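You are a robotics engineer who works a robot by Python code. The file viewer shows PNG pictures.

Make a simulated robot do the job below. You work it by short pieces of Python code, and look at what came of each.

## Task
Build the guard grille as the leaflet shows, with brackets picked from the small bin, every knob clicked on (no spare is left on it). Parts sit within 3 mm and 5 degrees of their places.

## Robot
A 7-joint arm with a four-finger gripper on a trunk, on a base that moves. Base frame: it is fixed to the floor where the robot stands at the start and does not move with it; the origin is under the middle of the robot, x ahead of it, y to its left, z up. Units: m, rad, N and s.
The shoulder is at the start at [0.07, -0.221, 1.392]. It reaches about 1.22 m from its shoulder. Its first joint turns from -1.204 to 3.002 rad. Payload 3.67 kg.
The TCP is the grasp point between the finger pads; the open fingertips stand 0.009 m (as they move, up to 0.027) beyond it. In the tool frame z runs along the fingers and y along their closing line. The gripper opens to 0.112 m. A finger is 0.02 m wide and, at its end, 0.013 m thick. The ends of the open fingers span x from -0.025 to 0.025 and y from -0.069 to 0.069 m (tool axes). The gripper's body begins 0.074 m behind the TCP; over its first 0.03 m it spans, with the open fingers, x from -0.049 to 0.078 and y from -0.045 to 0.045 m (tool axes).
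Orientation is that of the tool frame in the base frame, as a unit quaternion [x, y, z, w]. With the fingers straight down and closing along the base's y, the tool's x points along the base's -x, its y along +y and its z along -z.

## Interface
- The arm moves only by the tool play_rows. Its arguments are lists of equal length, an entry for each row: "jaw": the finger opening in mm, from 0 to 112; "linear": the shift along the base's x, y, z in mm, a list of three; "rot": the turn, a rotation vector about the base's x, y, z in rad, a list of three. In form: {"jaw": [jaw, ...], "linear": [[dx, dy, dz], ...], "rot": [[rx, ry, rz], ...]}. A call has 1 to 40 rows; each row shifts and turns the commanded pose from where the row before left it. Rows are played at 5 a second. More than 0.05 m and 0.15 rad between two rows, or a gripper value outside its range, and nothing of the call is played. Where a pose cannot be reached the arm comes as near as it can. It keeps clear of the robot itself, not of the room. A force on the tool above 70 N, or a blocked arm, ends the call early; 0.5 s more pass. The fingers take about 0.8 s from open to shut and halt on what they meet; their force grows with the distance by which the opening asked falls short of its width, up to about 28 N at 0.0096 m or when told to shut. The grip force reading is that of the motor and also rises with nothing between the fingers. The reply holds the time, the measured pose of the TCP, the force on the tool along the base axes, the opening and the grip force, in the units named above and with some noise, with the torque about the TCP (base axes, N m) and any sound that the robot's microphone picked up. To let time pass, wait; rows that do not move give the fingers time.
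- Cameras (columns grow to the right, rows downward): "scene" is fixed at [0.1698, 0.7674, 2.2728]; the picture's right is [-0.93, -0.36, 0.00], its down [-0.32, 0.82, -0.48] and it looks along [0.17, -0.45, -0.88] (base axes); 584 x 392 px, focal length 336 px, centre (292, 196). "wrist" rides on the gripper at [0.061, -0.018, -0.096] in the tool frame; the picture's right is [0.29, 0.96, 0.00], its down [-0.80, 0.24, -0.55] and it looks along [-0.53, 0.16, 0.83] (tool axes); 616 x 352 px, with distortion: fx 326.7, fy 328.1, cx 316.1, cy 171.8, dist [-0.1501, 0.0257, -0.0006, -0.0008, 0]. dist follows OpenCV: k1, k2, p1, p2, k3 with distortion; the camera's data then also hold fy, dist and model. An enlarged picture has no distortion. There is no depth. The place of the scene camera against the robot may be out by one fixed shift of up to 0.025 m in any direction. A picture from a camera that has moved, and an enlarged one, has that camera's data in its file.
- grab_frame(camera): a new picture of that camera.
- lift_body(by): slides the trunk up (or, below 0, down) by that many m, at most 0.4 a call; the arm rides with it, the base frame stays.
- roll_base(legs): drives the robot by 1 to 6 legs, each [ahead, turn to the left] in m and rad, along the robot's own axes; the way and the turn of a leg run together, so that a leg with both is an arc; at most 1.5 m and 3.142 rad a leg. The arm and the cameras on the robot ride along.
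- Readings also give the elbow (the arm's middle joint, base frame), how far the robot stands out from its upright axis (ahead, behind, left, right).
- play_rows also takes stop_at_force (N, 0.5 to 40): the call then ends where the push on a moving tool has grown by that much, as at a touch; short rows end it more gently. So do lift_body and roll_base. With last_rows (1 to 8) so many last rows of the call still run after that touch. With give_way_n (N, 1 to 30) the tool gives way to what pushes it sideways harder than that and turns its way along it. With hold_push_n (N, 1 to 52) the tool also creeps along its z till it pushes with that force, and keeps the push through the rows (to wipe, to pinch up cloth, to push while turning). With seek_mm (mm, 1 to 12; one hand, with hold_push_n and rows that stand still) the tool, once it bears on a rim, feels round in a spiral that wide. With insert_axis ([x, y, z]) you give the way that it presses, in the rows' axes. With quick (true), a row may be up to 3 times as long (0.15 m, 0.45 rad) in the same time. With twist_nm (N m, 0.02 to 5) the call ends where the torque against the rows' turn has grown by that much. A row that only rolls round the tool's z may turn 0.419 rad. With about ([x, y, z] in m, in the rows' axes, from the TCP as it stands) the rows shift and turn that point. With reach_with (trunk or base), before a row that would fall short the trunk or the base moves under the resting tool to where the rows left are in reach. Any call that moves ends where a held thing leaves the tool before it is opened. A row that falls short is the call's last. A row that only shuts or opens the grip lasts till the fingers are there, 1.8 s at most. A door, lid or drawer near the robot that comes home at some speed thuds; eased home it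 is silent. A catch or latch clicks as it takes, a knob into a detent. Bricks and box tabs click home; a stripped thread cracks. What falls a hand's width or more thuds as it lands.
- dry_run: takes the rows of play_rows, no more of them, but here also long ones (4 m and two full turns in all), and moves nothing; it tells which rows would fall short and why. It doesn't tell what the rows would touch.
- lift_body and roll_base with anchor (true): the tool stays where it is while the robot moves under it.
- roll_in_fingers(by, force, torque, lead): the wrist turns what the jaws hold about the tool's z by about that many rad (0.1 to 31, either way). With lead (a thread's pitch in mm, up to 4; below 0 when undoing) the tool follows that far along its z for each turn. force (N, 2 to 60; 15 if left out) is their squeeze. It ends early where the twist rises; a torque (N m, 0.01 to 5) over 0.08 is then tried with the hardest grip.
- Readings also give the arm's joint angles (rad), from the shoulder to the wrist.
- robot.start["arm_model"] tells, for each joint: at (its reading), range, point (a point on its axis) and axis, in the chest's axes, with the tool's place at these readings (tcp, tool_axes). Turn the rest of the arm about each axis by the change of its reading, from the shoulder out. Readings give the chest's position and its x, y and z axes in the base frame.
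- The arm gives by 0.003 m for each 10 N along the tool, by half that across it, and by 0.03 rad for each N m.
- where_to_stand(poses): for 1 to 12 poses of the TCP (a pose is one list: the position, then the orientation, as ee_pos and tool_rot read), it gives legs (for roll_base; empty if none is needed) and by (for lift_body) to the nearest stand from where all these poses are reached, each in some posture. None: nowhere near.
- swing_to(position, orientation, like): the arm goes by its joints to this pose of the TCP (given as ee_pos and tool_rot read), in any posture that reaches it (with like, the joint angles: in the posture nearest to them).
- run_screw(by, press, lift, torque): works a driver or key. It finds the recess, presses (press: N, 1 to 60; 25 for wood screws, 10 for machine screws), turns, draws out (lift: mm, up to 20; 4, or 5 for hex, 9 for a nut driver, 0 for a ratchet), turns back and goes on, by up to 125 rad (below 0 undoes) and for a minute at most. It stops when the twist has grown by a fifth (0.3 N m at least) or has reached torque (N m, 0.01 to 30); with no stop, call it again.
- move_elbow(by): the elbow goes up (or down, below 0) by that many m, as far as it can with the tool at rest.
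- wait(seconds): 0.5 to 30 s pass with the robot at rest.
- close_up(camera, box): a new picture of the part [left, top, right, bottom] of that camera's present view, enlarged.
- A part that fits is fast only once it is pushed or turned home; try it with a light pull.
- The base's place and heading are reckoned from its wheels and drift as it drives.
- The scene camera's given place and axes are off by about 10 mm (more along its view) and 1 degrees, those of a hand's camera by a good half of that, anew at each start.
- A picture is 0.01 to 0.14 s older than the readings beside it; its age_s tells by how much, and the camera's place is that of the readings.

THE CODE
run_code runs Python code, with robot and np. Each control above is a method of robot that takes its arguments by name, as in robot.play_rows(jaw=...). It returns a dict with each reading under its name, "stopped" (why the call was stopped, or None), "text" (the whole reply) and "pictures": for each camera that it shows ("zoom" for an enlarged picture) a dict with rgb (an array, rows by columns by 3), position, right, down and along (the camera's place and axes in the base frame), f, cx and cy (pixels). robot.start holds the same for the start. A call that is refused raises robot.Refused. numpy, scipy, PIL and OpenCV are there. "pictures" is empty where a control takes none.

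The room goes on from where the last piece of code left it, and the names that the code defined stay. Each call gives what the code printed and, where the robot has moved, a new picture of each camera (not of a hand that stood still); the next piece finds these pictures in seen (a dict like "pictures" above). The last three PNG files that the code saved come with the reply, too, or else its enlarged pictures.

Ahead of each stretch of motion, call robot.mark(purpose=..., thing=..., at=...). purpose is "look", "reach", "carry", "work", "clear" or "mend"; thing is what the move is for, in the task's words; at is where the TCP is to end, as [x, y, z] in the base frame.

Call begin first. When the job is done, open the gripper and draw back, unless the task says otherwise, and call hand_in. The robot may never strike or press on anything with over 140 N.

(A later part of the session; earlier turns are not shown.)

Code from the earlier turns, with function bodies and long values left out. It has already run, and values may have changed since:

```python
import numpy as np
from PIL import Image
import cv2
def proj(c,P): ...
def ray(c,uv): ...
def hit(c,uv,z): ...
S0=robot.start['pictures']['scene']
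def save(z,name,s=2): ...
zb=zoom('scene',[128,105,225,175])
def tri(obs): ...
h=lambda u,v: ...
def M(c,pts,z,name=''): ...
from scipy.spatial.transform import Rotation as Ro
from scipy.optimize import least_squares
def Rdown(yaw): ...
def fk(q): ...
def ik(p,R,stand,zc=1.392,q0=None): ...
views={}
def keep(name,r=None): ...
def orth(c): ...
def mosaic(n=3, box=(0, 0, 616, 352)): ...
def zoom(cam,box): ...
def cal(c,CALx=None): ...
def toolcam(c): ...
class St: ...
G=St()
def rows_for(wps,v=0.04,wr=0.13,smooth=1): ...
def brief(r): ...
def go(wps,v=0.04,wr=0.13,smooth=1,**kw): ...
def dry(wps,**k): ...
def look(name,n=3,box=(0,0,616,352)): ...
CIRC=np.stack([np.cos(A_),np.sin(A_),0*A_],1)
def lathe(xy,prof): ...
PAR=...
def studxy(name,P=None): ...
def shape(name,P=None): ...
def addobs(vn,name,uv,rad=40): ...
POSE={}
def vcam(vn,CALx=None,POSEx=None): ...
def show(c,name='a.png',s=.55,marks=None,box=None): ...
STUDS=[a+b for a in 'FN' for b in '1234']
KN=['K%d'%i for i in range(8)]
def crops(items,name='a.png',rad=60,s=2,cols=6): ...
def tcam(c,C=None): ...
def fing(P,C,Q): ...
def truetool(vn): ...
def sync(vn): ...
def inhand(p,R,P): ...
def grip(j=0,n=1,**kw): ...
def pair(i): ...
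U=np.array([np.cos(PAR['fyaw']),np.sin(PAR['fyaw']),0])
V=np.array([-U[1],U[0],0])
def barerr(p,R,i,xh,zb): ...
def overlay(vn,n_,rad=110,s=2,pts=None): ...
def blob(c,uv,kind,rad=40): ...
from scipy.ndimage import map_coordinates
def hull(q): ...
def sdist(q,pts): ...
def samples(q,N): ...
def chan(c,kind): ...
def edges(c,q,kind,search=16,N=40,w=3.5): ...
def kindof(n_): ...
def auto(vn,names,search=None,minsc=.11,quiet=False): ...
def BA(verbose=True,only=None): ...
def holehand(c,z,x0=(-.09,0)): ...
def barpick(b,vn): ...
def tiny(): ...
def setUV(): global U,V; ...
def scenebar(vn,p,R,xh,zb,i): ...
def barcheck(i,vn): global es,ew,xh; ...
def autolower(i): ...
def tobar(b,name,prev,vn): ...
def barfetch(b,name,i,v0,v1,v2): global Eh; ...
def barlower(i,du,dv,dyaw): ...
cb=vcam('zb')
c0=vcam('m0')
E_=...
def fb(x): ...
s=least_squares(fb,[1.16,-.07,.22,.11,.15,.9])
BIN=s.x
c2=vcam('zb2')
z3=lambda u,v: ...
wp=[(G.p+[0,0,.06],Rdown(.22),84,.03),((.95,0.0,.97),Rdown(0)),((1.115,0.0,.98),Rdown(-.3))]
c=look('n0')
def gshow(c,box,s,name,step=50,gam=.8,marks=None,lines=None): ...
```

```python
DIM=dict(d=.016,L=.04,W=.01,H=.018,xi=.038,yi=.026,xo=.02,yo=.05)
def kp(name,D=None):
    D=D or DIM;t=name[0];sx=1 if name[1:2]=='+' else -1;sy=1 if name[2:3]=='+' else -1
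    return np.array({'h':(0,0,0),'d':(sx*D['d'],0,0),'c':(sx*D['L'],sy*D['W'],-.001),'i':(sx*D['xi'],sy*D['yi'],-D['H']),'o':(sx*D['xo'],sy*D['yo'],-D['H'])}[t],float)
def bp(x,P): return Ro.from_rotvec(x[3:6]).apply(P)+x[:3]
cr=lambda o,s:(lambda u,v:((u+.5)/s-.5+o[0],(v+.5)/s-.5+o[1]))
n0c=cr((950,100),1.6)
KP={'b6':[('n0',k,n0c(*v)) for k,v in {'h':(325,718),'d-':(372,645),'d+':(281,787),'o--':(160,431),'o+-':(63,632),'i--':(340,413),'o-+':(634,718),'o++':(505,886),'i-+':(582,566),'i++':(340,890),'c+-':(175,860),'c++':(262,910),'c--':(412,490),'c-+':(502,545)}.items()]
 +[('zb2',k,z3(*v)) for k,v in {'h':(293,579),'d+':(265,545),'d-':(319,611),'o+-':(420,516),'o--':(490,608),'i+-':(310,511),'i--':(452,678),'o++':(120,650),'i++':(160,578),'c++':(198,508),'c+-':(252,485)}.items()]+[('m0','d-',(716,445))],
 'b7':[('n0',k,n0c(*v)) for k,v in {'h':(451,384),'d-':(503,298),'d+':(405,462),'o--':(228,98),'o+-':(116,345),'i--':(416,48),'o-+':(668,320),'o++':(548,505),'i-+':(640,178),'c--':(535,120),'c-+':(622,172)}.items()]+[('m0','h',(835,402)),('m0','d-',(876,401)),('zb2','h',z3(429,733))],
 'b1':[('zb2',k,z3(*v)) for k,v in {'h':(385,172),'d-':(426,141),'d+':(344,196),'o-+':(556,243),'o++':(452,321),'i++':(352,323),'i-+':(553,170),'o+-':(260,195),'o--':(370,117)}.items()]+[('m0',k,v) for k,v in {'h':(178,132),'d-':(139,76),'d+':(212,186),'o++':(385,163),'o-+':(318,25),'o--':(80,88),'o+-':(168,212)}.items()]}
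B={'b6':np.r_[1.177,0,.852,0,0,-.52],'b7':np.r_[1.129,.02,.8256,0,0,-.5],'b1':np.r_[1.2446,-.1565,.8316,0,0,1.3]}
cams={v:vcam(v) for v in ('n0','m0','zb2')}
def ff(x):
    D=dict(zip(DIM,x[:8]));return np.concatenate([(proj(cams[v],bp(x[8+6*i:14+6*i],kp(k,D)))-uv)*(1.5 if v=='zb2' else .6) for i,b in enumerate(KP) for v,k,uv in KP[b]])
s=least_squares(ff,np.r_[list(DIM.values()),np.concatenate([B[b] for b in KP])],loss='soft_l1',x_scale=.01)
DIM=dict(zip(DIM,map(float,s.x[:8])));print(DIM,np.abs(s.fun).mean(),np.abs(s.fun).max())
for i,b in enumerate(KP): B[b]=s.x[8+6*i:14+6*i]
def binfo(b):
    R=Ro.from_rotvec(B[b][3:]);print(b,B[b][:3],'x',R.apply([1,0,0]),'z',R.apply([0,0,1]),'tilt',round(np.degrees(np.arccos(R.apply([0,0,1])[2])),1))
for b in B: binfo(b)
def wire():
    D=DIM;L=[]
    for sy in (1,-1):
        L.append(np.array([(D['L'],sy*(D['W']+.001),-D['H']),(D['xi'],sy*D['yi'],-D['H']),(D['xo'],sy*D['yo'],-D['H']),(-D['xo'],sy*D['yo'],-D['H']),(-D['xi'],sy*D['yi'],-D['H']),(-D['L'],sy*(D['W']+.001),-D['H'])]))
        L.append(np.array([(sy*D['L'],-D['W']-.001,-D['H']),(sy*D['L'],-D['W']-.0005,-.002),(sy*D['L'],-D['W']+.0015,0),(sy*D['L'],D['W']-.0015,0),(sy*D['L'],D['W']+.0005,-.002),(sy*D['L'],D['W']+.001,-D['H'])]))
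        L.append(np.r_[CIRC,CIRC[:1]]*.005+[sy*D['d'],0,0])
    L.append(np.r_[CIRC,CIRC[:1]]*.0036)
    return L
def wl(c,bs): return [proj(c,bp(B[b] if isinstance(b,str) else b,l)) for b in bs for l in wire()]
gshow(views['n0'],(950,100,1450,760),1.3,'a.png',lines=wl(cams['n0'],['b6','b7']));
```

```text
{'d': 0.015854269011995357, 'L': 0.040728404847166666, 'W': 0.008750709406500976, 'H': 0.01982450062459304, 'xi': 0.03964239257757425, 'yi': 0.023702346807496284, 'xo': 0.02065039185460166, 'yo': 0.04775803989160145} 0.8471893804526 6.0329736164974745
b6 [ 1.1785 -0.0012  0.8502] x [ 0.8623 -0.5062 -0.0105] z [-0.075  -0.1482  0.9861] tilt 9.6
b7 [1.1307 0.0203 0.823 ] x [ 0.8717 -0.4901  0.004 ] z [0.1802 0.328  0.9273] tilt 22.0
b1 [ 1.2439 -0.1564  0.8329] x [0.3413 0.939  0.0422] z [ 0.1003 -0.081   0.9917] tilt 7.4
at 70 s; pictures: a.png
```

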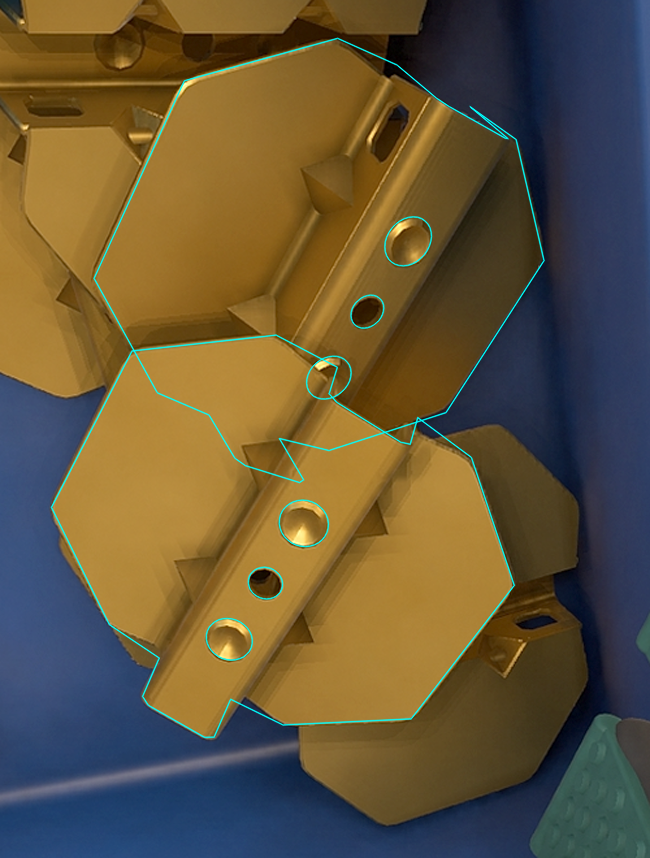

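```python
DIM.update(W=.0092,L=.0403)
print('wall',[hit(cal(dict(S0,cam='scene')),p_,0)@U for p_ in [(232,64),(215,105)]])
def isgold(px):
    r_,g_,b_=px[...,0],px[...,1],px[...,2];return (b_<.55*g_+2)&(g_<.92*r_)&(r_>22)
def mpts():
    D=DIM;P=[];T=[];K=[]
    def seg(a,b,n,k):
        a,b=np.array(a),np.array(b)
        for t in (np.arange(n)+.5)/n*.8+.1: P.append(a+(b-a)*t);T.append((b-a)/np.linalg.norm(b-a));K.append(k)
    for sy in (1,-1):
        H=-D['H']+.0004
        for sx in (1,-1):
            seg((sx*D['xi'],sy*D['yi'],H),(sx*D['xo'],sy*D['yo'],H),8,0);seg((sx*D['xi'],sy*.014,H),(sx*D['xi'],sy*D['yi'],H),3,0)
        seg((-D['xo'],sy*D['yo'],H),(D['xo'],sy*D['yo'],H),10,0)
        seg((sy*D['L'],-.008,0),(sy*D['L'],.008,0),6,1)
        for a in np.arange(10)*np.pi/5: P.append([sy*D['d']+.0047*np.cos(a),.0047*np.sin(a),0]);T.append([-np.sin(a),np.cos(a),0]);K.append(2)
    for a in np.arange(16)*np.pi/8: P.append([.0035*np.cos(a),.0035*np.sin(a),0]);T.append([-np.sin(a),np.cos(a),0]);K.append(3)
    return np.array(P),np.array(T),np.array(K)
MP,MT,MK=mpts()
def visible(x,c):
    o=Ro.from_rotvec(x[3:]).inv().apply(c['position']-x[:3]);d=o-MP
    lo=np.array([-DIM['L'],-.0105,-.03]);hi=np.array([DIM['L'],.0105,-.0005])
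    t1=(lo-MP)/d;t2=(hi-MP)/d;tn=np.minimum(t1,t2).max(1);tf=np.maximum(t1,t2).min(1)
    return ~((tf>np.maximum(tn,1e-4))&(MK==0))
def bedges(x,c,w):
    if '_f' not in c: c['_f']=cv2.GaussianBlur(c['rgb'].astype('f4'),(0,0),.8)
    im=c['_f'];q=proj(c,bp(x,MP));t=proj(c,bp(x,MP+MT*.0005))-q;t/=np.linalg.norm(t,axis=1)[:,None];n=np.stack([t[:,1],-t[:,0]],1)
    s=np.arange(-w-1.5,w+1.51,.5);X=q[:,None]+n[:,None]*s[None,:,None]
    pr=np.mean([np.stack([map_coordinates(im[...,k],[X[...,1]+o*t[:,1,None],X[...,0]+o*t[:,0,None]],order=1) for k in range(3)],-1) for o in (-1,0,1)],0)
    a,b=pr[:,:-6],pr[:,6:];gr=np.linalg.norm(pr[:,4:-2]-pr[:,2:-4],axis=2)/(np.linalg.norm(pr[:,3:-3],axis=2)+40);s=s[3:-3]
    fing=lambda p:((p[...,1]>p[...,0]*1.15)&(p[...,1]>p[...,2]*.95))|((np.abs(p[...,0]-p[...,2])<.42*p[...,0])&(p[...,0]<c.get('fmax',95))&(p[...,2]<p[...,0]*1.05))|(p.sum(-1)<3)
    good=(isgold(a)|isgold(b))&(~(fing(a)|fing(b))|(MK==3)[:,None])
    gr=gr*good;sc=gr*np.exp(-.5*(s/(w*.8))**2);j=sc.argmax(1);i=np.arange(len(j));pk=gr[i,j]
    wg=np.clip(gr-.6*pk[:,None],0,None)*(np.abs(s[None]-s[j][:,None])<1.6);off=(wg*s).sum(1)/np.maximum(wg.sum(1),1e-9)
    ok=(pk>.035)&visible(x,c)&(j>0)&(j<len(s)-1)
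    return ok,q+n*off[:,None],n
def track(x,cs,ws=(14,8,5,3,2.5),prior=None,kps=()):
    x=x.copy();x0=x.copy()
    for w in ws:
        Es=[(c,)+bedges(x,c,w*(1 if c['cam']=='wrist' else .45)+(0 if c['cam']=='wrist' else 1)) for c in cs]
        def f(y):
            r=[((proj(c,bp(y,MP[ok]))-e[ok])*n[ok]).sum(1)*np.where(MK[ok]==3,1.3,np.where(MK[ok]==2,.6,1)) for c,ok,e,n in Es]
            r+=[(proj(c,bp(y,kp(k)))-uv)*.5 for c,k,uv in kps]
            r.append(prior(y) if prior else np.r_[(y-x0)[:3]/.01,(y-x0)[3:]/.2]);return np.concatenate(r)
        s=least_squares(f,x,x_scale=[.001]*3+[.02]*3,loss='cauchy',f_scale=max(w/3.5,.8));x=s.x
    n_=sum(e[1].sum() for e in Es);return x,int(n_),int((np.abs(s.fun[:n_])<1.2).sum())
for b,vs in (('b6',['n0','zb2']),('b7',['n0']),('b1',['m0','zb2'])):
    x,n_,g_=track(B[b],[cams[v] for v in vs],(4,3,2.5));print(b,n_,g_,np.round((x-B[b])*1000,1));B[b]=x
def grasp_pose(b,flip=False,dx=0,depth=.0095):
    Rb=Ro.from_rotvec(B[b][3:]);R=Rb*Rdown(np.pi if flip else 0)
    return B[b][:3]+Rb.apply([dx,0,.0265-depth]),R
pg,Rg=grasp_pose('b6');zb_=-Rg.apply([0,0,1])
dry([(pg+zb_*.04,Rg,38),(pg,None)])
r=go([(pg+zb_*.075-U*.005,Rg,40),(pg+zb_*.04,Rg,None,.025)])
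c=look('n1');c1=vcam('n1')
x,n_,g_=track(B['b6'],[c1]);print(n_,g_,np.round((x-B['b6'])*1000,1))
gshow(c,(500,80,1800,1100),.6,'a.png',lines=wl(c1,[x]));
```

```text
wall [np.float64(1.3243815958235245), np.float64(1.3588563944571603)]
b6 199 153 [-0.9 -0.2  1.5  2.3  3.2 -8.1]
b7 84 70 [ -1.   -0.3   4.  -17.6  22.2   1. ]
b1 173 148 [ -0.9   1.    0.9 -12.8  -2.4  14.8]
5 every row is in reach
t 71.5 ee [ 1.1715 -0.0112  0.9052] err mm [-1.9 -1.2 -2.7] rot [ 0.003 -0.    -0.003] F [-0.6, -0.4, 0.1] T [0.0, 0.01, 0.03] w 0.0396 0.0 joints allow a turn about the tool's z of: [3.491, -4.189]
81 62 [  0.3  -0.7   0.2 -13.9   0.4  -8.8]
at 72 s; pictures: scene, wrist, a.png
```

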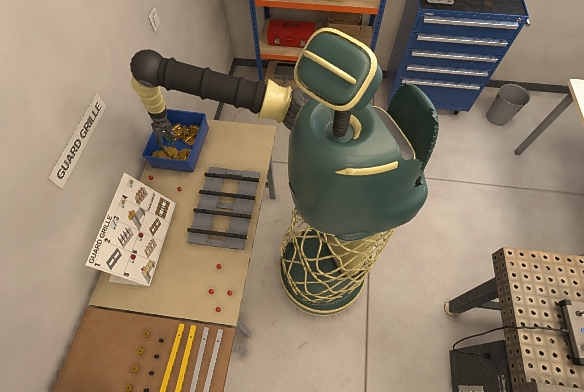

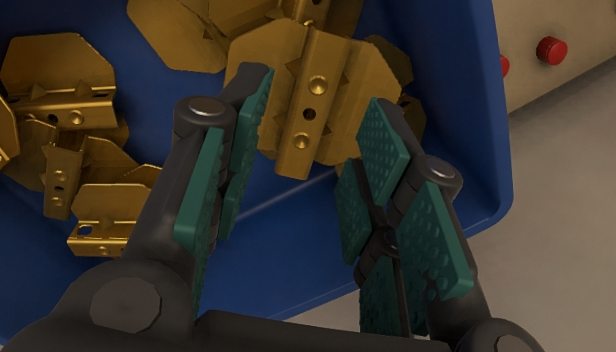

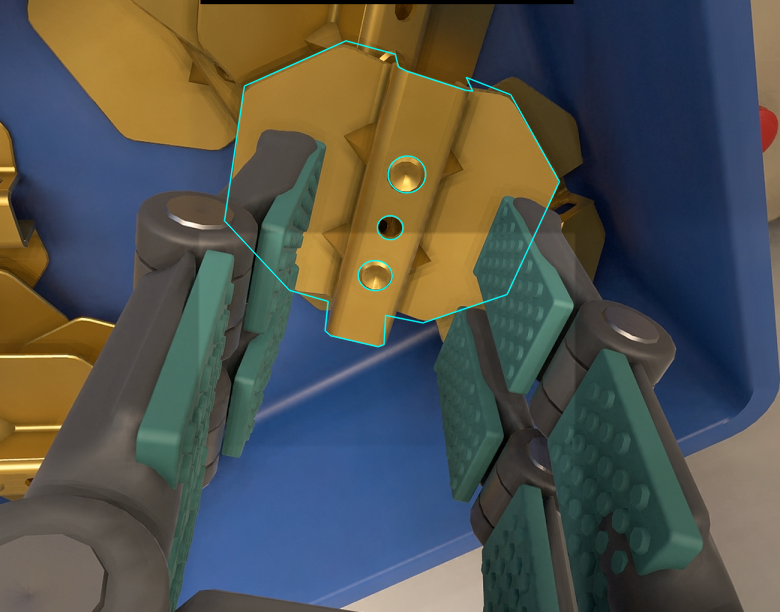

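```python
B['b6']=x;sync('n1')
def tolocal(x,p,R): return np.r_[R.inv().apply(x[:3]-p),(R.inv()*Ro.from_rotvec(x[3:])).as_rotvec()]
def toworld(x,p,R): return np.r_[R.apply(x[:3])+p,(R*Ro.from_rotvec(x[3:])).as_rotvec()]
def hinfo(xh):
    e=(Rdown(0).inv()*Ro.from_rotvec(xh[3:])).as_rotvec();print('in hand mm',np.round(xh[:3]*1000,1),'roll,pitch,yaw deg',np.round(np.degrees(e),1))
def heldfit(vn,x0,ws=(20,12,8,5,3,2.5),img=True):
    t=tcam(views[vn]);R0=Rdown(0)
    pr=lambda y:np.r_[(y[0]-x0[0])/.01,y[1]/.001,(y[2]-x0[2])/.005,(R0.inv()*Ro.from_rotvec(y[3:])).as_rotvec()/[.05,.1,.02]]
    x,n_,g_=track(x0,[t],ws,pr);print(n_,g_,end=' ');hinfo(x)
    if img:
        q=proj(t,x[:3]).astype(int);gshow(views[vn],(q[0]-480,q[1]-420,q[0]+520,q[1]+330),.55,'a.png',lines=wl(t,[x]))
    return x
pg,Rg=grasp_pose('b6')
r=go([(pg,Rg)],v=.005,smooth=0,stop_at_force=6)
r=grip(0)
c=look('n2')
XH=heldfit('n2',np.r_[0,0,.017,Rdown(0).as_rotvec()])
```

```text
sync [-1.6 -0.7 -2.3] [ 0.0027  0.0016 -0.0008]
t 73.6 ee [ 1.1785 -0.0043  0.8673] err mm [ 1.8  0.1 -1.5] rot [-0.001 -0.01  -0.001] F [0.6, -0.3, 0.0] T [0.0, 0.01, -0.01] w 0.0396 0.1 joints allow a turn about the tool's z of: [3.316, -4.189]
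t 74.4 ee [ 1.178  -0.0038  0.8674] err mm [ 1.3  0.6 -1.4] rot [ 0.001 -0.006 -0.   ] F [0.5, -0.1, 0.8] T [0.0, 0.02, -0.02] w 0.0203 27.8 mean force: [-0.17, 0.17, 0.22] joints allow a turn about the tool's z of: [3.316, -4.189]
75 59 in hand mm [ 1.6  0.  17.1] roll,pitch,yaw deg [-0.6 -0.  -0.7]
at 74 s; pictures: scene, wrist, a.png
```

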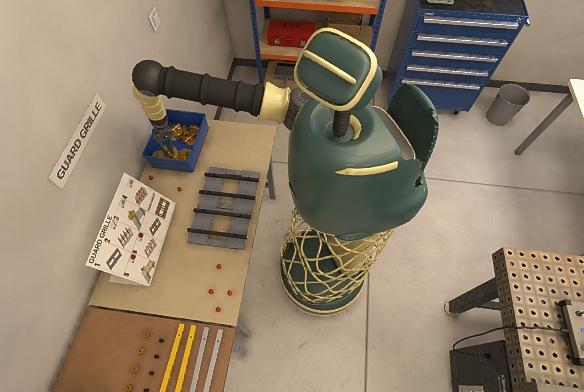

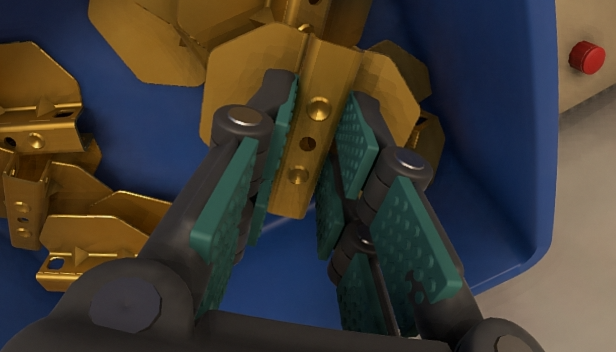

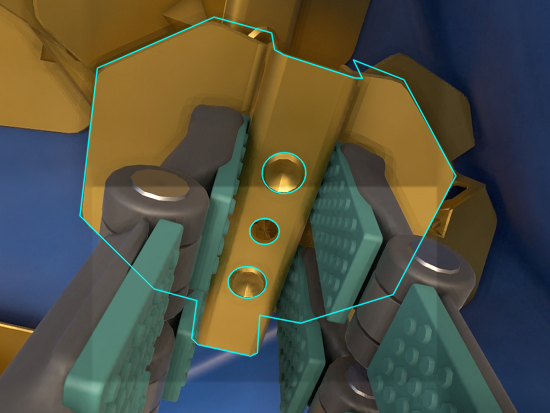

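```python
setUV()
def seatpose(stud,XH,h=0,flip=False):
    # tool pose that puts the held bracket on its stud, h above the seat
    Rb=Ro.from_euler('z',PAR['fyaw']+(np.pi if flip else 0));pb=np.r_[studxy(stud),PAR['fz']+.0197+h]
    R=Rb*Ro.from_rotvec(XH[3:]).inv();return pb-R.apply(XH[:3]),R
def carry(stud,name,via=None):
    ph,Rh=seatpose(stud,XH,.028)
    robot.mark(purpose='carry',thing=name+' onto its stud',at=(ph-[0,0,.028]).tolist())
    zt_=-G.R.apply([0,0,1]);p1=G.p+zt_*.012+[0,0,.018]
    cen=np.array([BIN[0],BIN[1],0]);p2=p1.copy();p2[2]=.955;p2+=(cen-p2)*[.15,.15,0]
    yaw=np.arctan2(*(-G.R.apply([1,0,0]))[[1,0]])
    d=(ph-p2)*[1,1,0];d/=np.linalg.norm(d)
    s=((cen@U-.19)-p2@U)/(d@U);p3=p2+d*min(s,np.linalg.norm((ph-p2)[:2])-.03);p3[2]=.955
    fr=np.linalg.norm((p3-p2)[:2])/np.linalg.norm((ph-p2)[:2])
    wp=(via or [(p1,None,0,.012)])+[(p2,Rdown(yaw+.15*(PAR['fyaw']-yaw)),0,.03),(p3,Rdown(yaw+(.15+.85*fr)*(PAR['fyaw']-yaw))),(ph+[0,0,.025],Rh),(ph,None,None,.013)]
    return go(wp)
r=carry('F4','first bracket')
c=look('n3');XH=heldfit('n3',XH,(8,5,3,2.5),False)
def fpt(u,v,z=0): return np.array([PAR['fx'],PAR['fy'],PAR['fz']+z])+U*u+V*v
PL=dict(ui=.045,uo=.135,v=.215)
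def plines(): return [np.array([fpt(s*a,b) for a,b in [(PL['ui'],-PL['v']),(PL['ui'],PL['v']),(PL['uo'],PL['v']),(PL['uo'],-PL['v']),(PL['ui'],-PL['v'])]]) for s in (1,-1)]
def dense(L,n=40): return np.concatenate([a+(b-a)*np.linspace(0,1,n)[:,None] for a,b in zip(L[:-1],L[1:])])
def front(c,P): return P[(P-c['position'])@c['along']>.03]
cc=vcam('n3')
gshow(c,(0,0,2278,1299),.5,'a.png',lines=[proj(cc,front(cc,dense(l))) for l in plines()]+wl(tcam(c),[XH]));
cz=vcam('zf')
for p_ in [(459,56),(597,71),(730,87),(873,100),(738,738),(578,716),(427,694),(272,678)]:
    e=hit(cz,h(*p_),PAR['fz'])-fpt(0,0);print(round(e@U,4),round(e@V,4))
```

```text
t 79.3 ee [0.8276 0.3393 0.8615] err mm [0.3 2.3 1.1] rot [ 0.002 -0.002 -0.007] F [-0.3, 0.4, -1.2] T [0.02, 0.0, 0.02] w 0.0203 28.0 joints allow a turn about the tool's z of: [4.363, -5.061]
78 67 in hand mm [ 1.6 -0.1 17.2] roll,pitch,yaw deg [-0.1 -0.   0. ]
0.1343 -0.2128
0.0433 -0.213
-0.044 -0.2119
-0.1366 -0.214
-0.138 0.2162
-0.0454 0.2152
0.0429 0.2136
0.1333 0.2158
at 79 s; pictures: scene, wrist, a.png
```

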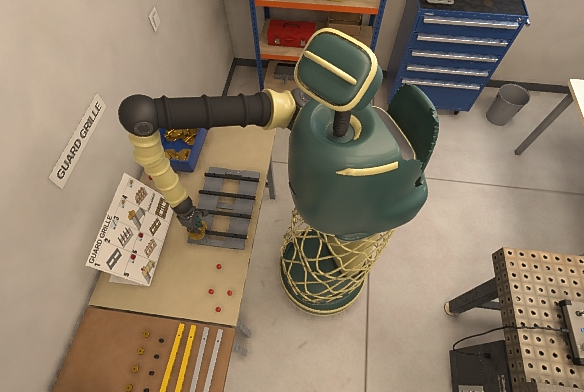

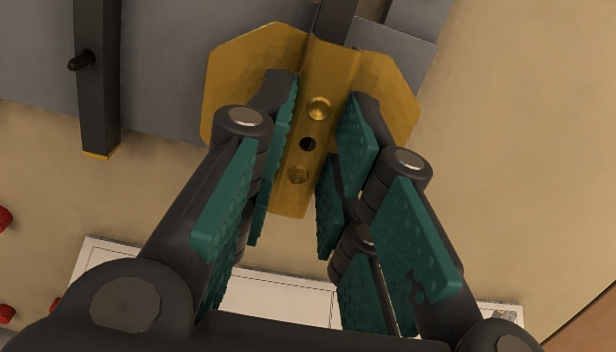

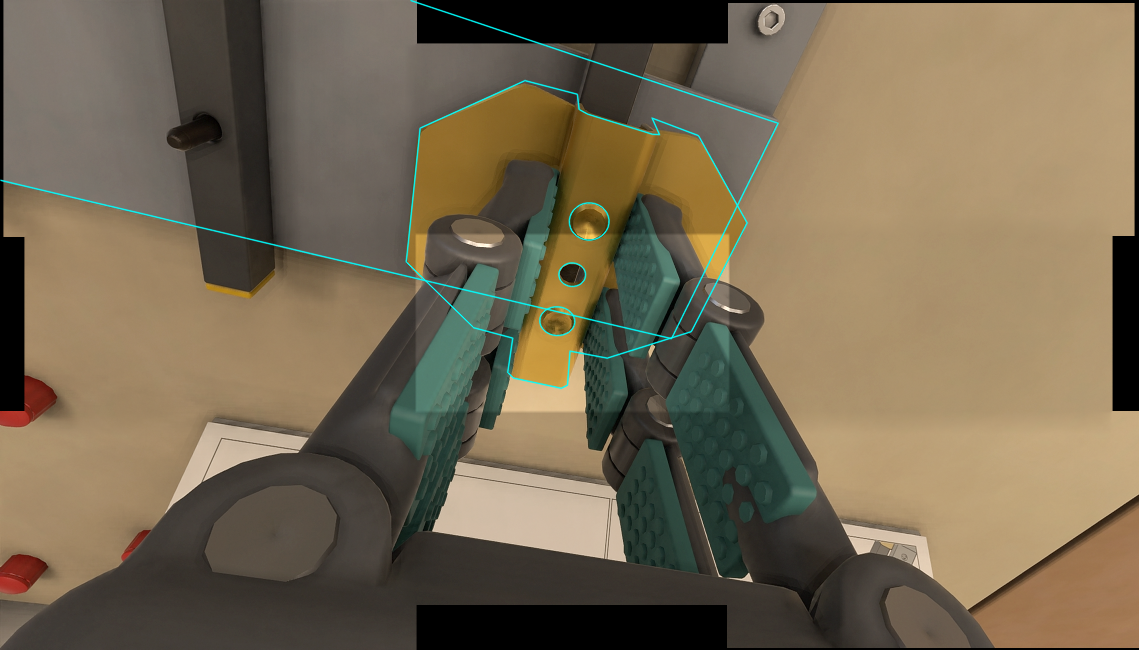

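```python
def isgrey(p): return (np.abs(p[...,0]-p[...,2])<.3*p[...,0])&(p[...,0]>62)&(p[...,1]<p[...,0]*1.05)
def plate_pts():
    P=[];T=[];N=[]
    for s in (1,-1):
        for u,sg in ((PL['ui'],-1),(PL['uo'],1)):
            for v in np.arange(-.208,.21,.004):
                if min(abs(v-k*.105) for k in (-1.5,-.5,.5,1.5))>.016: P.append(fpt(s*u,v));T.append(V);N.append(U*s*sg)
        for sv in (1,-1):
            for u in np.arange(.05,.131,.004): P.append(fpt(s*u,sv*PL['v']));T.append(U);N.append(V*sv)
    return np.array(P),np.array(T),np.array(N)
def plate_edges(c,w):
    P,T,N=plate_pts();k=(P-c['position'])@c['along']>.04;P,T,N=P[k],T[k],N[k]
    q=proj(c,P);H_,W_=c['rgb'].shape[:2];k=(q.min(1)>25)&(q[:,0]<W_-25)&(q[:,1]<H_-25);P,T,N,q=P[k],T[k],N[k],q[k]
    if len(P)==0: return P,q,q,N
    t=proj(c,P+T*.001)-q;t/=np.linalg.norm(t,axis=1)[:,None];n=np.stack([t[:,1],-t[:,0]],1);n*=np.sign(((proj(c,P+N*.001)-q)*n).sum(1))[:,None]
    im=cv2.GaussianBlur(c['rgb'].astype('f4'),(0,0),.9);s=np.arange(-w-3,w+3.01,.5);X=q[:,None]+n[:,None]*s[None,:,None]
    pr=np.mean([np.stack([map_coordinates(im[...,k],[X[...,1]+o*t[:,1,None],X[...,0]+o*t[:,0,None]],order=1) for k in range(3)],-1) for o in (-4,-2,0,2,4)],0)
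    a,b=pr[:,:-12],pr[:,12:];gr=np.linalg.norm(pr[:,8:-4]-pr[:,4:-8],axis=2);s=s[6:-6]
    gr=gr*(isgrey(a)&(b[...,1]<b[...,0]*1.1)&(b.sum(-1)>3));j=(gr*np.exp(-.5*(s/w)**2)).argmax(1);pk=gr[np.arange(len(j)),j]
    wg=np.clip(gr-.6*pk[:,None],0,None)*(np.abs(s[None]-s[j][:,None])<1.6);off=(wg*s).sum(1)/np.maximum(wg.sum(1),1e-9)
    ok=(pk>7)&(j>0)&(j<len(s)-1);return P[ok],(q+n*off[:,None])[ok],n[ok],N[ok]
def studtop(n_): return lathe(studxy(n_),[(PAR['sr'],PAR['fz']+.022),(PAR['sr'],PAR['fz']+PAR['sh']-1.5*PAR['sc']),(PAR['sr']-PAR['sc'],PAR['fz']+PAR['sh'])])
KNOBBED=[];KGONE=[]
def locate(vn,verbose=True,skip=()):
    POSE[vn]=np.zeros(6)
    for w in (9,5,3):
        c=vcam(vn);P,e,n,N=plate_edges(c,w);ob=[]
        H_,W_=c['rgb'].shape[:2]
        for n_ in [k for k in KN if k not in KGONE]+[s for s in STUDS if s not in KNOBBED and s not in skip]:
            S=shape(n_) if n_[0]=='K' else studtop(n_)
            if ((S-c['position'])@c['along']).min()<.03: continue
            q=proj(c,S)
            if q.min()<10 or q[:,0].max()>W_-10 or q[:,1].max()>H_-10: continue
            pts,t,sc,fr=edges(views[vn],q,kindof(n_),w+3,30,2.5)
            if n_[0]!='K' and len(pts):
                tip=proj(c,np.r_[studxy(n_),PAR['fz']+PAR['sh']]);ba=proj(c,np.r_[studxy(n_),PAR['fz']+.022])
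                pts=pts[(pts-t-ba)@(tip-ba)>0]
            if sc>(.2 if n_[0]=='K' else .12) and len(pts)>8: ob.append((n_,S,pts))
        def f(d):
            cc=vcam(vn,None,{vn:d});r=[((proj(cc,P)-e)*n).sum(1)/3 if len(P) else np.zeros(0)]+[sdist(proj(cc,S),pts)/2 for n_,S,pts in ob]
            return np.concatenate(r)
        def g(d):
            r=f(d);return np.r_[np.sign(r)*np.sqrt(np.log1p((r/.7)**2))*.7,d/[.0006,.0006,.0006,.0015,.0015,.0015]]
        s=least_squares(g,POSE[vn],x_scale=.001);POSE[vn]=s.x
    r=f(s.x)[:len(P)]*3
    if verbose: print('locate',np.round(s.x*1000,1),'edge pts',len(P),int((np.abs(r)<2).sum()),[o[0] for o in ob])
    return P,e,n,N
for vn in ('m0','m1','m6','m9','m12','m15'):
    c_=vcam(vn);P,e,n,N=plate_edges(c_,7);d=np.array([hit(c_,x,PAR['fz']) for x in e])-P;o=(d*N).sum(1)*1000
    key=[('F' if (p-fpt(0,0))@U>0 else 'N')+('v%+d'%np.sign(nn@V) if abs(nn@V)>.5 else 'o' if abs((p-fpt(0,0))@U)>.1 else 'i') for p,nn in zip(P,N)]
    print(vn,{k:(key.count(k),round(float(np.median(o[np.array(key)==k])),1)) for k in sorted(set(key)) if key.count(k)>4})
locate('n3',skip=['F4']);p,R=truetool('n3');ph,Rh=seatpose('F4',XH,.028);print((p-ph)@U,(p-ph)@V,(p-ph)[2],(R*Rh.inv()).as_rotvec())
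```

```text
m0 {'Fi': (60, 0.8), 'Fo': (40, 0.9), 'Fv+1': (13, -0.4), 'Ni': (46, 0.8), 'Nv+1': (10, -0.5)}
m1 {'Fi': (27, 0.8), 'Fo': (54, 0.7), 'Fv+1': (14, -0.5), 'Ni': (49, 0.8), 'No': (52, 0.5), 'Nv+1': (9, -0.5)}
m6 {'Fi': (38, 1.2), 'Fo': (28, 0.5), 'Fv+1': (14, -0.7), 'Ni': (33, 0.9), 'Nv+1': (10, -0.6)}
m9 {'Fi': (28, 1.2), 'Fo': (26, 0.5), 'Ni': (10, 0.9), 'Nv+1': (7, -0.3)}
m12 {'Fi': (45, 1.4), 'Fo': (25, 0.3), 'Fv+1': (21, -0.6), 'Fv-1': (21, -0.4), 'Ni': (39, 0.6)}
m15 {'Fi': (37, 1.3), 'Fo': (25, 0.6), 'Fv+1': (7, -0.4), 'Fv-1': (9, -0.4), 'Ni': (39, 0.7)}
locate [ 0.1  0.1  0.2  0.3  1.  -0.5] edge pts 32 29 ['F3']
0.0005745364900697694 0.001541916762278982 0.0012385033429577197 [0.0129 0.0034 0.0035]
at 79 s; pictures: none, as the robot has not moved
```

```python
PL.update(ui=.044,uo=.1357,v=.2145)
def blower(stud,vn):
    locate(vn,skip=[stud]);sync(vn);ps,Rs=seatpose(stud,XH,0)
    r=go([([ps[0],ps[1],G.p[2]-.002],Rs,0,.003),([ps[0],ps[1],G.p[2]-.004],None,0,.002),(ps-[0,0,.003],None)],v=.005,smooth=0,stop_at_force=7)
    e=np.array(r['ee_pos'])-ps;print('off seat mm',round(e@U*1000,1),round(e@V*1000,1),round(e[2]*1000,1));return r,e
r,e=blower('F4','n3')
c=look('n4',box=(205,0,410,234));show(c,s=.6)
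```

```text
locate [-0.  -0.   0.  -0.5 -0.6  0.7] edge pts 37 37 ['F3']
sync [0.2 1.6 1.2] [ 0.0042 -0.0007 -0.0079]
STOPPED stopped in row 5: the force on the tool changed by as much as was asked; the commanded pose now lies on the row's line, as far along as the tool got
t 80.7 ee [0.8289 0.336  0.8546] err mm [0. 0. 0.] rot [0. 0. 0.] F [-0.8, -0.2, -0.9] T [0.02, 0.04, 0.02] w 0.0203 28.1 joints allow a turn about the tool's z of: [4.189, -5.236] stopped in row 5: the force on the tool changed by as much as was asked; the commanded pose now lies on the row's line, as far along as the tool got
off seat mm 1.3 -1.5 22.2
at 81 s; pictures: scene, wrist, a.png
```

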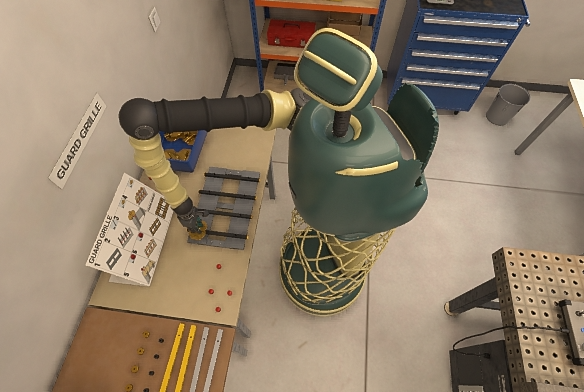

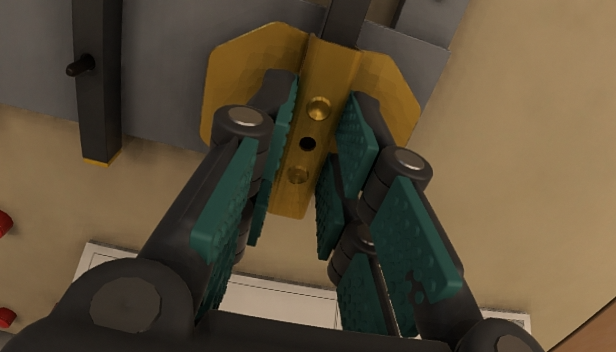

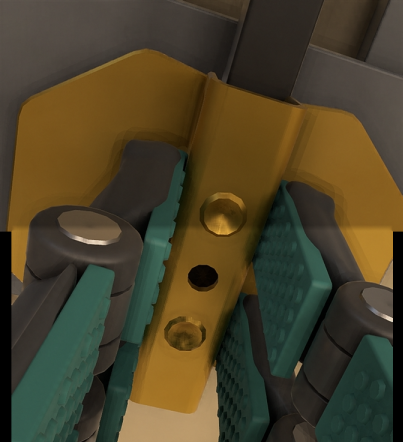

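```python
c=look('n5');XH=heldfit('n5',XH,(8,5,3,2.5),False);locate('n5',skip=['F4']);p,R=truetool('n5');ps,Rs=seatpose('F4',XH,0)
print((p-ps)@U,(p-ps)@V,(p-ps)[2],(R*Rs.inv()).as_rotvec())
cc=vcam('n5')
bl=[dense(np.array([fpt(-.14,1.5*.105+dv,PAR['bh']),fpt(.14,1.5*.105+dv,PAR['bh'])])) for dv in (-.008,.008)]+[dense(np.array([fpt(-.14,.5*.105+dv,PAR['bh']),fpt(.14,.5*.105+dv,PAR['bh'])])) for dv in (-.008,.008)]
gshow(c,(200,0,1600,600),.9,'a.png',gam=.6,lines=[proj(cc,front(cc,l)) for l in bl]+wl(tcam(c),[XH])+[proj(cc,studtop('F3'))]);
```

```text
78 67 in hand mm [ 1.7 -0.1 17.1] roll,pitch,yaw deg [ 0.2 -0.3 -0.1]
locate [-0.5 -0.3 -0.3 -0.4  0.2  0. ] edge pts 38 37 ['F3']
0.0007913149815569899 -0.0016768297291489744 0.02174659615717367 [ 0.0069 -0.0059  0.0028]
at 81 s; pictures: a.png
```

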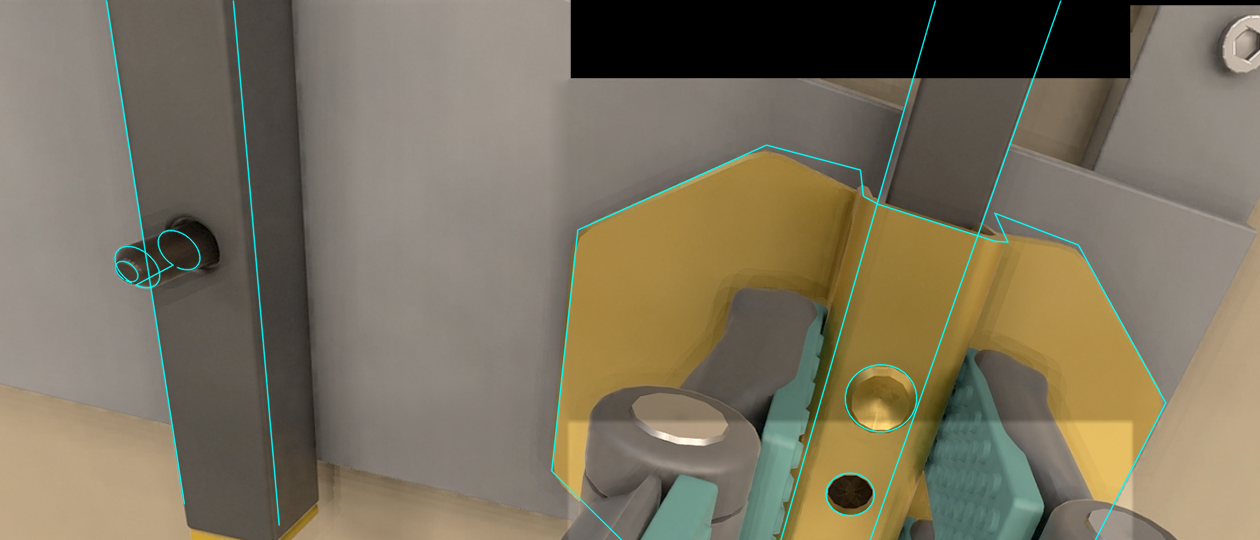

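```python
VN=[100]
def nv(): VN[0]+=1;return 'w%d'%VN[0]
def measure(stud,fit=True):
    global XH
    vn=nv();c=look(vn,box=(0,0,616,234))
    if fit: XH=heldfit(vn,XH,(6,4,2.5),False)
    locate(vn,skip=[stud]);G.p,G.R=truetool(vn);ps,Rs=seatpose(stud,XH,0);e=G.p-ps
    print('off seat U,V,z mm',np.round([e@U*1000,e@V*1000,e[2]*1000],1),'rot',np.round((G.R*Rs.inv()).as_rotvec(),3));return e,ps,Rs
G.p,G.R=p,R
robot.mark(purpose='mend',thing='first bracket onto its stud',at=ps.tolist())
r=go([([*(ps+V*.0002)[:2],G.p[2]],Rs)],v=.002,smooth=0)
e,ps,Rs=measure('F4');tiny()
```

```text
t 81.6 ee [0.8279 0.337  0.855 ] err mm [ 0.5 -0.5  0.9] rot [-0.004 -0.002  0.001] F [0.5, 0.3, -1.2] T [0.04, 0.01, -0.02] w 0.0203 28.0 joints allow a turn about the tool's z of: [5.236, -6.283]
79 66 in hand mm [ 1.7 -0.  17.2] roll,pitch,yaw deg [ 0.1 -0.3 -0.1]
locate [-0.1 -0.1 -0.4 -0.4 -0.3  0.6] edge pts 35 34 ['F3']
off seat U,V,z mm [ 0.6 -0.2 22.9] rot [-0.004 -0.001  0.003]
at 82 s; pictures: scene, wrist
```

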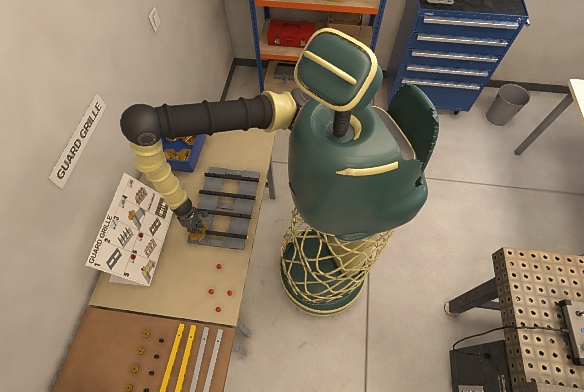

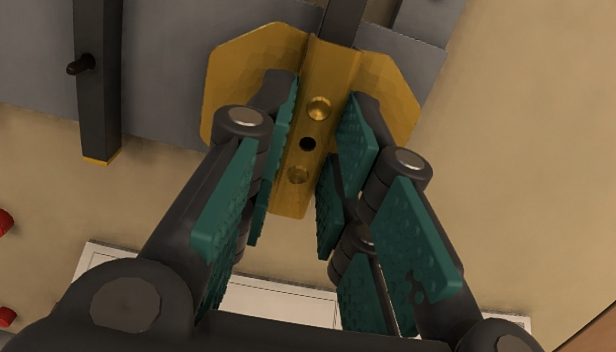

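```python
robot.mark(purpose='carry',thing='first bracket onto its stud',at=ps.tolist())
def bdown(ps,Rs,F=10):
    r=go([(ps-[0,0,.003],Rs)],v=.004,smooth=0,stop_at_force=F)
    e=np.array(r['ee_pos'])-ps;print('off seat mm',round(e@U*1000,1),round(e@V*1000,1),round(e[2]*1000,1));return r,e
r,e=bdown(ps,G.R);tiny()
```

```text
STOPPED stopped in row 7: the force on the tool changed by as much as was asked; the commanded pose now lies on the row's line, as far along as the tool got
t 83.8 ee [0.8267 0.3369 0.8353] err mm [0. 0. 0.] rot [0. 0. 0.] F [0.4, 0.1, -0.3] T [0.01, 0.01, 0.0] w 0.0203 27.4 joints allow a turn about the tool's z of: [4.189, -5.236] stopped in row 7: the force on the tool changed by as much as was asked; the commanded pose now lies on the row's line, as far along as the tool got
off seat mm -0.8 -0.2 2.9
at 84 s; pictures: scene, wrist
```

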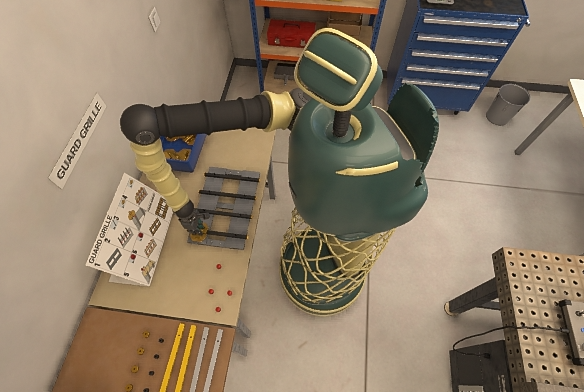

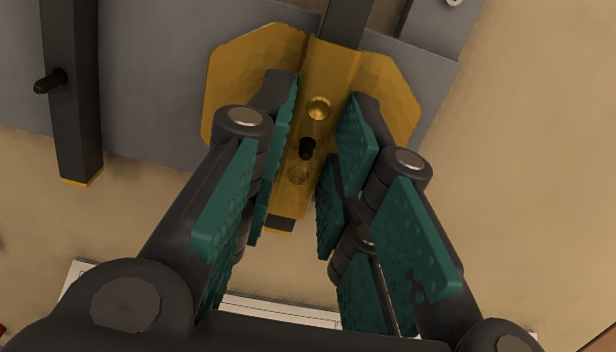

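```python
def gpts(w):
    P=[]
    for sx in (1,-1):
        for sy in (1,-1):
            for z,y,x in [(.0265,w/2+.013,.025),(0,w/2+.017,.025),(-.022,w/2+.024,.027),(-.05,max(.044,w/2+.02),.027),(-.074,.046,.03)]: P.append((sx*x,sy*y,z))
    for z in (-.074,-.09,-.104,-.13):
        for x in np.linspace(-.049,.078,8):
            for y in np.linspace(-.045,.045,7):
                if abs(y)>.044 or x<-.048 or x>.077 or z==-.074: P.append((x,y,z))
    for x in (.05,.09):
        for y in (-.04,.005):
            for z in (-.09,-.13): P.append((x,y,z))
    return np.array(P)
def binclear(p,R,w=.04):
    Q=Ro.from_euler('z',-BIN[2]).apply(R.apply(gpts(w))+p-[BIN[0],BIN[1],0])
    dx=np.minimum(BIN[3]-.003-np.abs(Q[:,0]),BIN[4]-.003-np.abs(Q[:,1]));dz=Q[:,2]-BIN[5]
    d=np.where(dz>0,np.hypot(np.maximum(dx,0),dz),dx);return round(d.min()*1000,1)
def release(stud,name):
    robot.mark(purpose='clear',thing=name,at=(G.p+[0,0,.06]).tolist())
    grip(40);vn=nv();c=look(vn,box=(0,0,616,234));locate(vn,False,skip=[stud]);G.p,G.R=truetool(vn)
    x0=np.r_[studxy(stud),PAR['fz']+.0197,0,0,PAR['fyaw']];x,n_,g_=track(x0,[vcam(vn)],(12,8,5,3,2.5));e=x[:3]-x0[:3]
    print('placed',stud,n_,g_,np.round([e@U*1000,e@V*1000,e[2]*1000],1),'deg',np.round(np.degrees((Ro.from_rotvec(x[3:])*Ro.from_rotvec(x0[3:]).inv()).as_rotvec()),1))
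def yawof(R): return np.arctan2(*(-R.apply([1,0,0]))[[1,0]])
def tobin(b,name,flip=False,hover=.11,jaw=40,back=0.0):
    pg,Rg=grasp_pose(b,flip);zb_=-Rg.apply([0,0,1]);print('clearance',binclear(pg,Rg))
    robot.mark(purpose='reach',thing=name,at=pg.tolist())
    ph=pg+zb_*hover+Rg.apply([back,0,0]);ph[2]=max(ph[2],.93)
    p1=G.p+[0,0,.05];d=(ph-p1)*[1,1,0];L=np.linalg.norm(d);d/=L
    s=max(((np.array([BIN[0],BIN[1],0])@U-.17)-p1@U)/(d@U),.05);p2=p1+d*s;p2[2]=.95
    Rm=Ro.from_rotvec((Rg*G.R.inv()).as_rotvec()*s/L)*G.R
    wp=[(p1,None,jaw,.025),(p2,Rm),(ph,Rg)]
    go(wp);vn=nv();c=look(vn);cc=vcam(vn);x,n_,g_=track(B[b],[cc]);print(vn,n_,g_,np.round((x-B[b])*1000,1));B[b]=x;binfo(b)
    gshow(c,(0,0,2278,1150),.5,'a.png',lines=wl(cc,[x]));return vn
release('F4','first bracket')
vn=tobin('b1','second bracket')
```

```text
t 84.4 ee [0.8247 0.3377 0.8365] err mm [-2.   0.8  1.2] rot [0. 0. 0.] F [0.4, 0.1, 0.3] T [-0.04, -0.03, 0.0] w 0.0396 0.0 mean force: [-0.19, 0.04, -0.52] joints allow a turn about the tool's z of: [4.189, -5.236]
placed F4 67 53 [-0.4  0.4  2.5] deg [ 0.3 -0.7  0.1]
clearance 1.1
t 90.0 ee [ 1.2531 -0.1588  0.9628] err mm [-1.6  5.7  2.8] rot [-0.002  0.002 -0.004] F [0.4, 0.3, -0.9] T [-0.02, 0.03, -0.02] w 0.0396 0.0 joints allow a turn about the tool's z of: [4.887, -2.094]
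w103 84 70 [  1.6  -2.1   1.6  18.7 -19.5   4.8]
b1 [ 1.2446 -0.1575  0.8354] x [0.3234 0.9442 0.0632] z [ 0.0874 -0.0963  0.9915] tilt 7.5
at 90 s; pictures: scene, wrist, a.png
```

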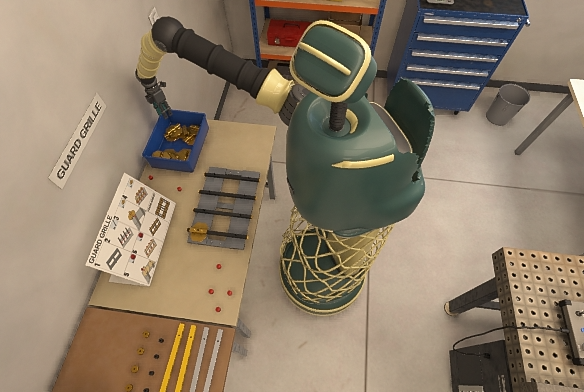

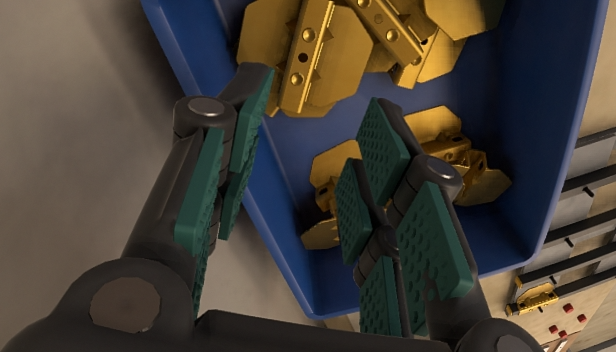

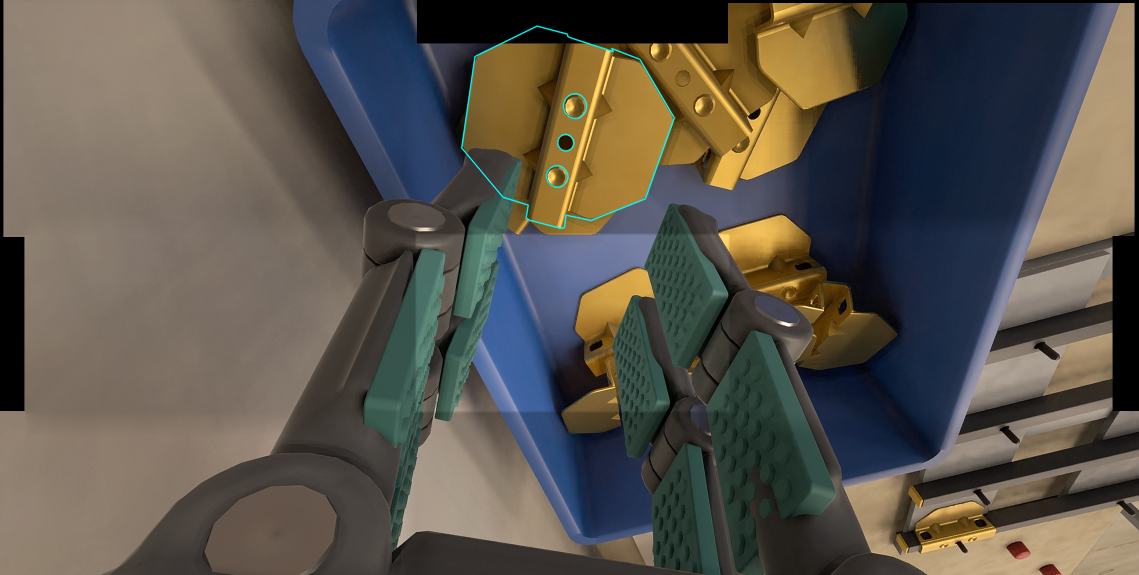

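```python
def szoom(P,name=None,n=1):
    uv=proj(cal(dict(S0,cam='scene')),P);box=[int(uv[0])-48,int(uv[1])-32,int(uv[0])+49,int(uv[1])+33]
    zs=[zoom('scene',box) for i in range(n)];z=zs[0];z['rgb']=np.mean([a['rgb'] for a in zs],0).astype('u1')
    name=name or nv();views[name]=z;return name
s1=szoom(np.r_[studxy('F4'),.81],n=2)
x0=np.r_[studxy('F4'),PAR['fz']+.0215,0,0,PAR['fyaw']]
x,n_,g_=track(x0,[vcam(s1),vcam('w102')],(6,4,3,2.5));print(n_,g_,(x-x0)*1000)
zz=zoom('wrist',[490,270,592,328])
a=gshow(views[s1],(200,110,390,290),3,None,lines=wl(vcam(s1),[x]));b=gshow(zz,(0,0,616,352),540/352,None)
Image.fromarray(np.hstack([a[:540],b[:540]])).save('a.png')
pg,Rg=grasp_pose('b1');print([binclear(pg-Rg.apply([0,0,t]),Rg,.032) for t in (0,.01,.02,.04,.06)])
```

```text
169 136 [ -0.4713   0.3399   0.6612   3.2974 -12.6199   1.748 ]
[np.float64(3.7), np.float64(3.0), np.float64(4.4), np.float64(9.8), np.float64(13.4)]
at 90 s; pictures: a.png
```

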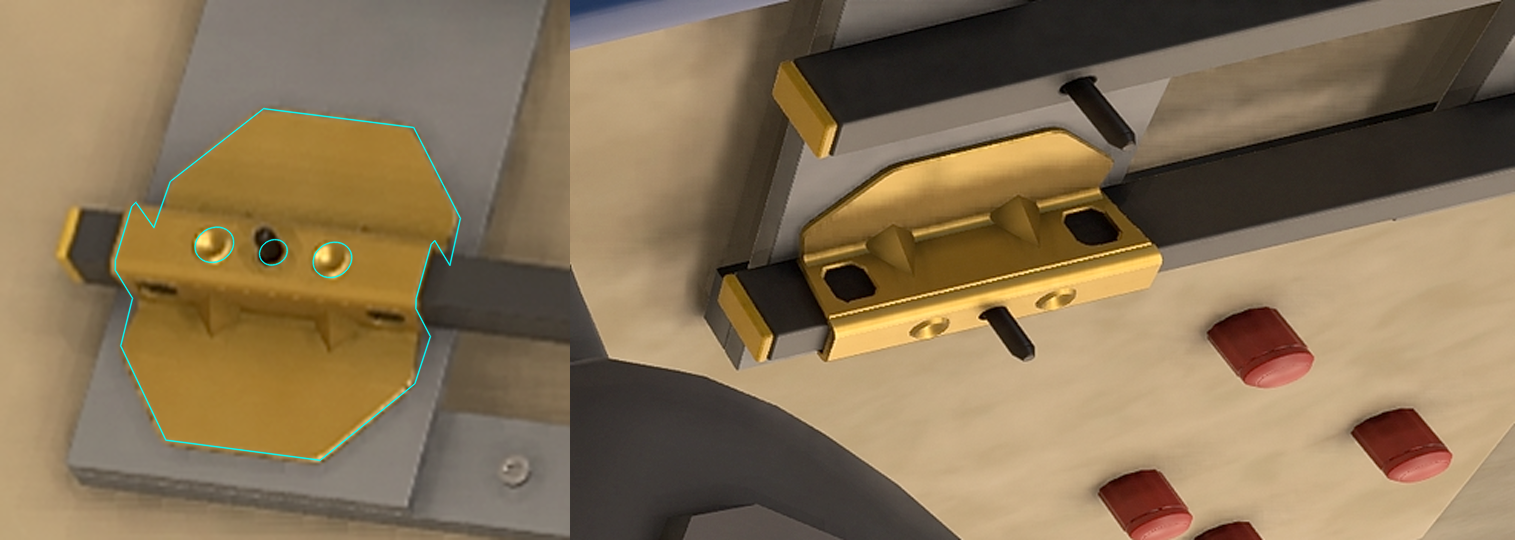

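```python
SEAT=.022
def seatpose(stud,XH,h=0,flip=False):
    Rb=Ro.from_euler('z',PAR['fyaw']+(np.pi if flip else 0));pb=np.r_[studxy(stud),PAR['fz']+SEAT+h]
    R=Rb*Ro.from_rotvec(XH[3:]).inv();return pb-R.apply(XH[:3]),R
def pick(b,vn,flip=False,jaw=34,pre=.03,pose=None):
    global XH
    sync(vn);pg,Rg=pose or grasp_pose(b,flip);zb_=-Rg.apply([0,0,1])
    if np.linalg.norm(G.p-pg)>pre+.012:
        go([(pg+zb_*pre,Rg,jaw)],v=.028)
        v2=nv();look(v2,box=(0,0,616,234));x,n_,g_=track(B[b],[vcam(v2)],(10,6,4,2.5));print(v2,n_,g_,np.round((x-B[b])*1000,1))
        if g_<30 or np.linalg.norm((x-B[b])[:3])>.004:
            gshow(views[v2],(0,0,2278,900),.5,'a.png',lines=wl(vcam(v2),[x]));return False
        pg=pg+(x-B[b])[:3];B[b]=x;sync(v2)
    r=go([(pg,Rg,jaw)],v=.005,smooth=0,stop_at_force=6)
    if r['stopped']: print('short by',(G.p-pg)@zb_);return False
    r=grip(0);v3=nv();look(v3,box=(0,0,616,234))
    XH=heldfit(v3,np.r_[tolocal(B[b],G.p,G.R)[:3]*[1,0,1],Rdown(0).as_rotvec()])
    return .018<r['gripper_width']<.0225
ok=pick('b1',vn,jaw=32);print(ok)
```

```text
sync [-1.5  6.1  3.6] [-0.0041  0.0039 -0.0046]
t 91.9 ee [ 1.2496 -0.1654  0.8817] err mm [ 0.9 -3.4 -0.3] rot [0.003 0.001 0.   ] F [-0.5, -0.1, 0.6] T [0.03, -0.03, 0.02] w 0.0316 0.1 joints allow a turn about the tool's z of: [5.061, -1.92]
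w105 74 57 [ 0.2 -0.1 -2.5  7.6  4.5  7.6]
sync [ 0.8 -3.6 -0.5] [ 0.0018 -0.0007  0.004 ]
t 94.6 ee [ 1.2482 -0.1637  0.8464] err mm [ 1.9 -4.5 -3.3] rot [0.003 0.001 0.   ] F [-0.3, -0.1, -0.2] T [0.04, 0.01, 0.01] w 0.0316 0.1 joints allow a turn about the tool's z of: [4.887, -1.92]
t 95.2 ee [ 1.2488 -0.1641  0.8484] err mm [ 2.5 -4.9 -1.3] rot [-0.001  0.003  0.001] F [1.2, -1.8, 3.5] T [-0.15, 0.04, 0.06] w 0.0202 28.1 mean force: [0.42, -0.66, 2.51] joints allow a turn about the tool's z of: [4.887, -1.92]
75 60 in hand mm [-2.9  0.  17. ] roll,pitch,yaw deg [ 0.5 -0.4  0.9]
True
at 95 s; pictures: scene, wrist, a.png
```

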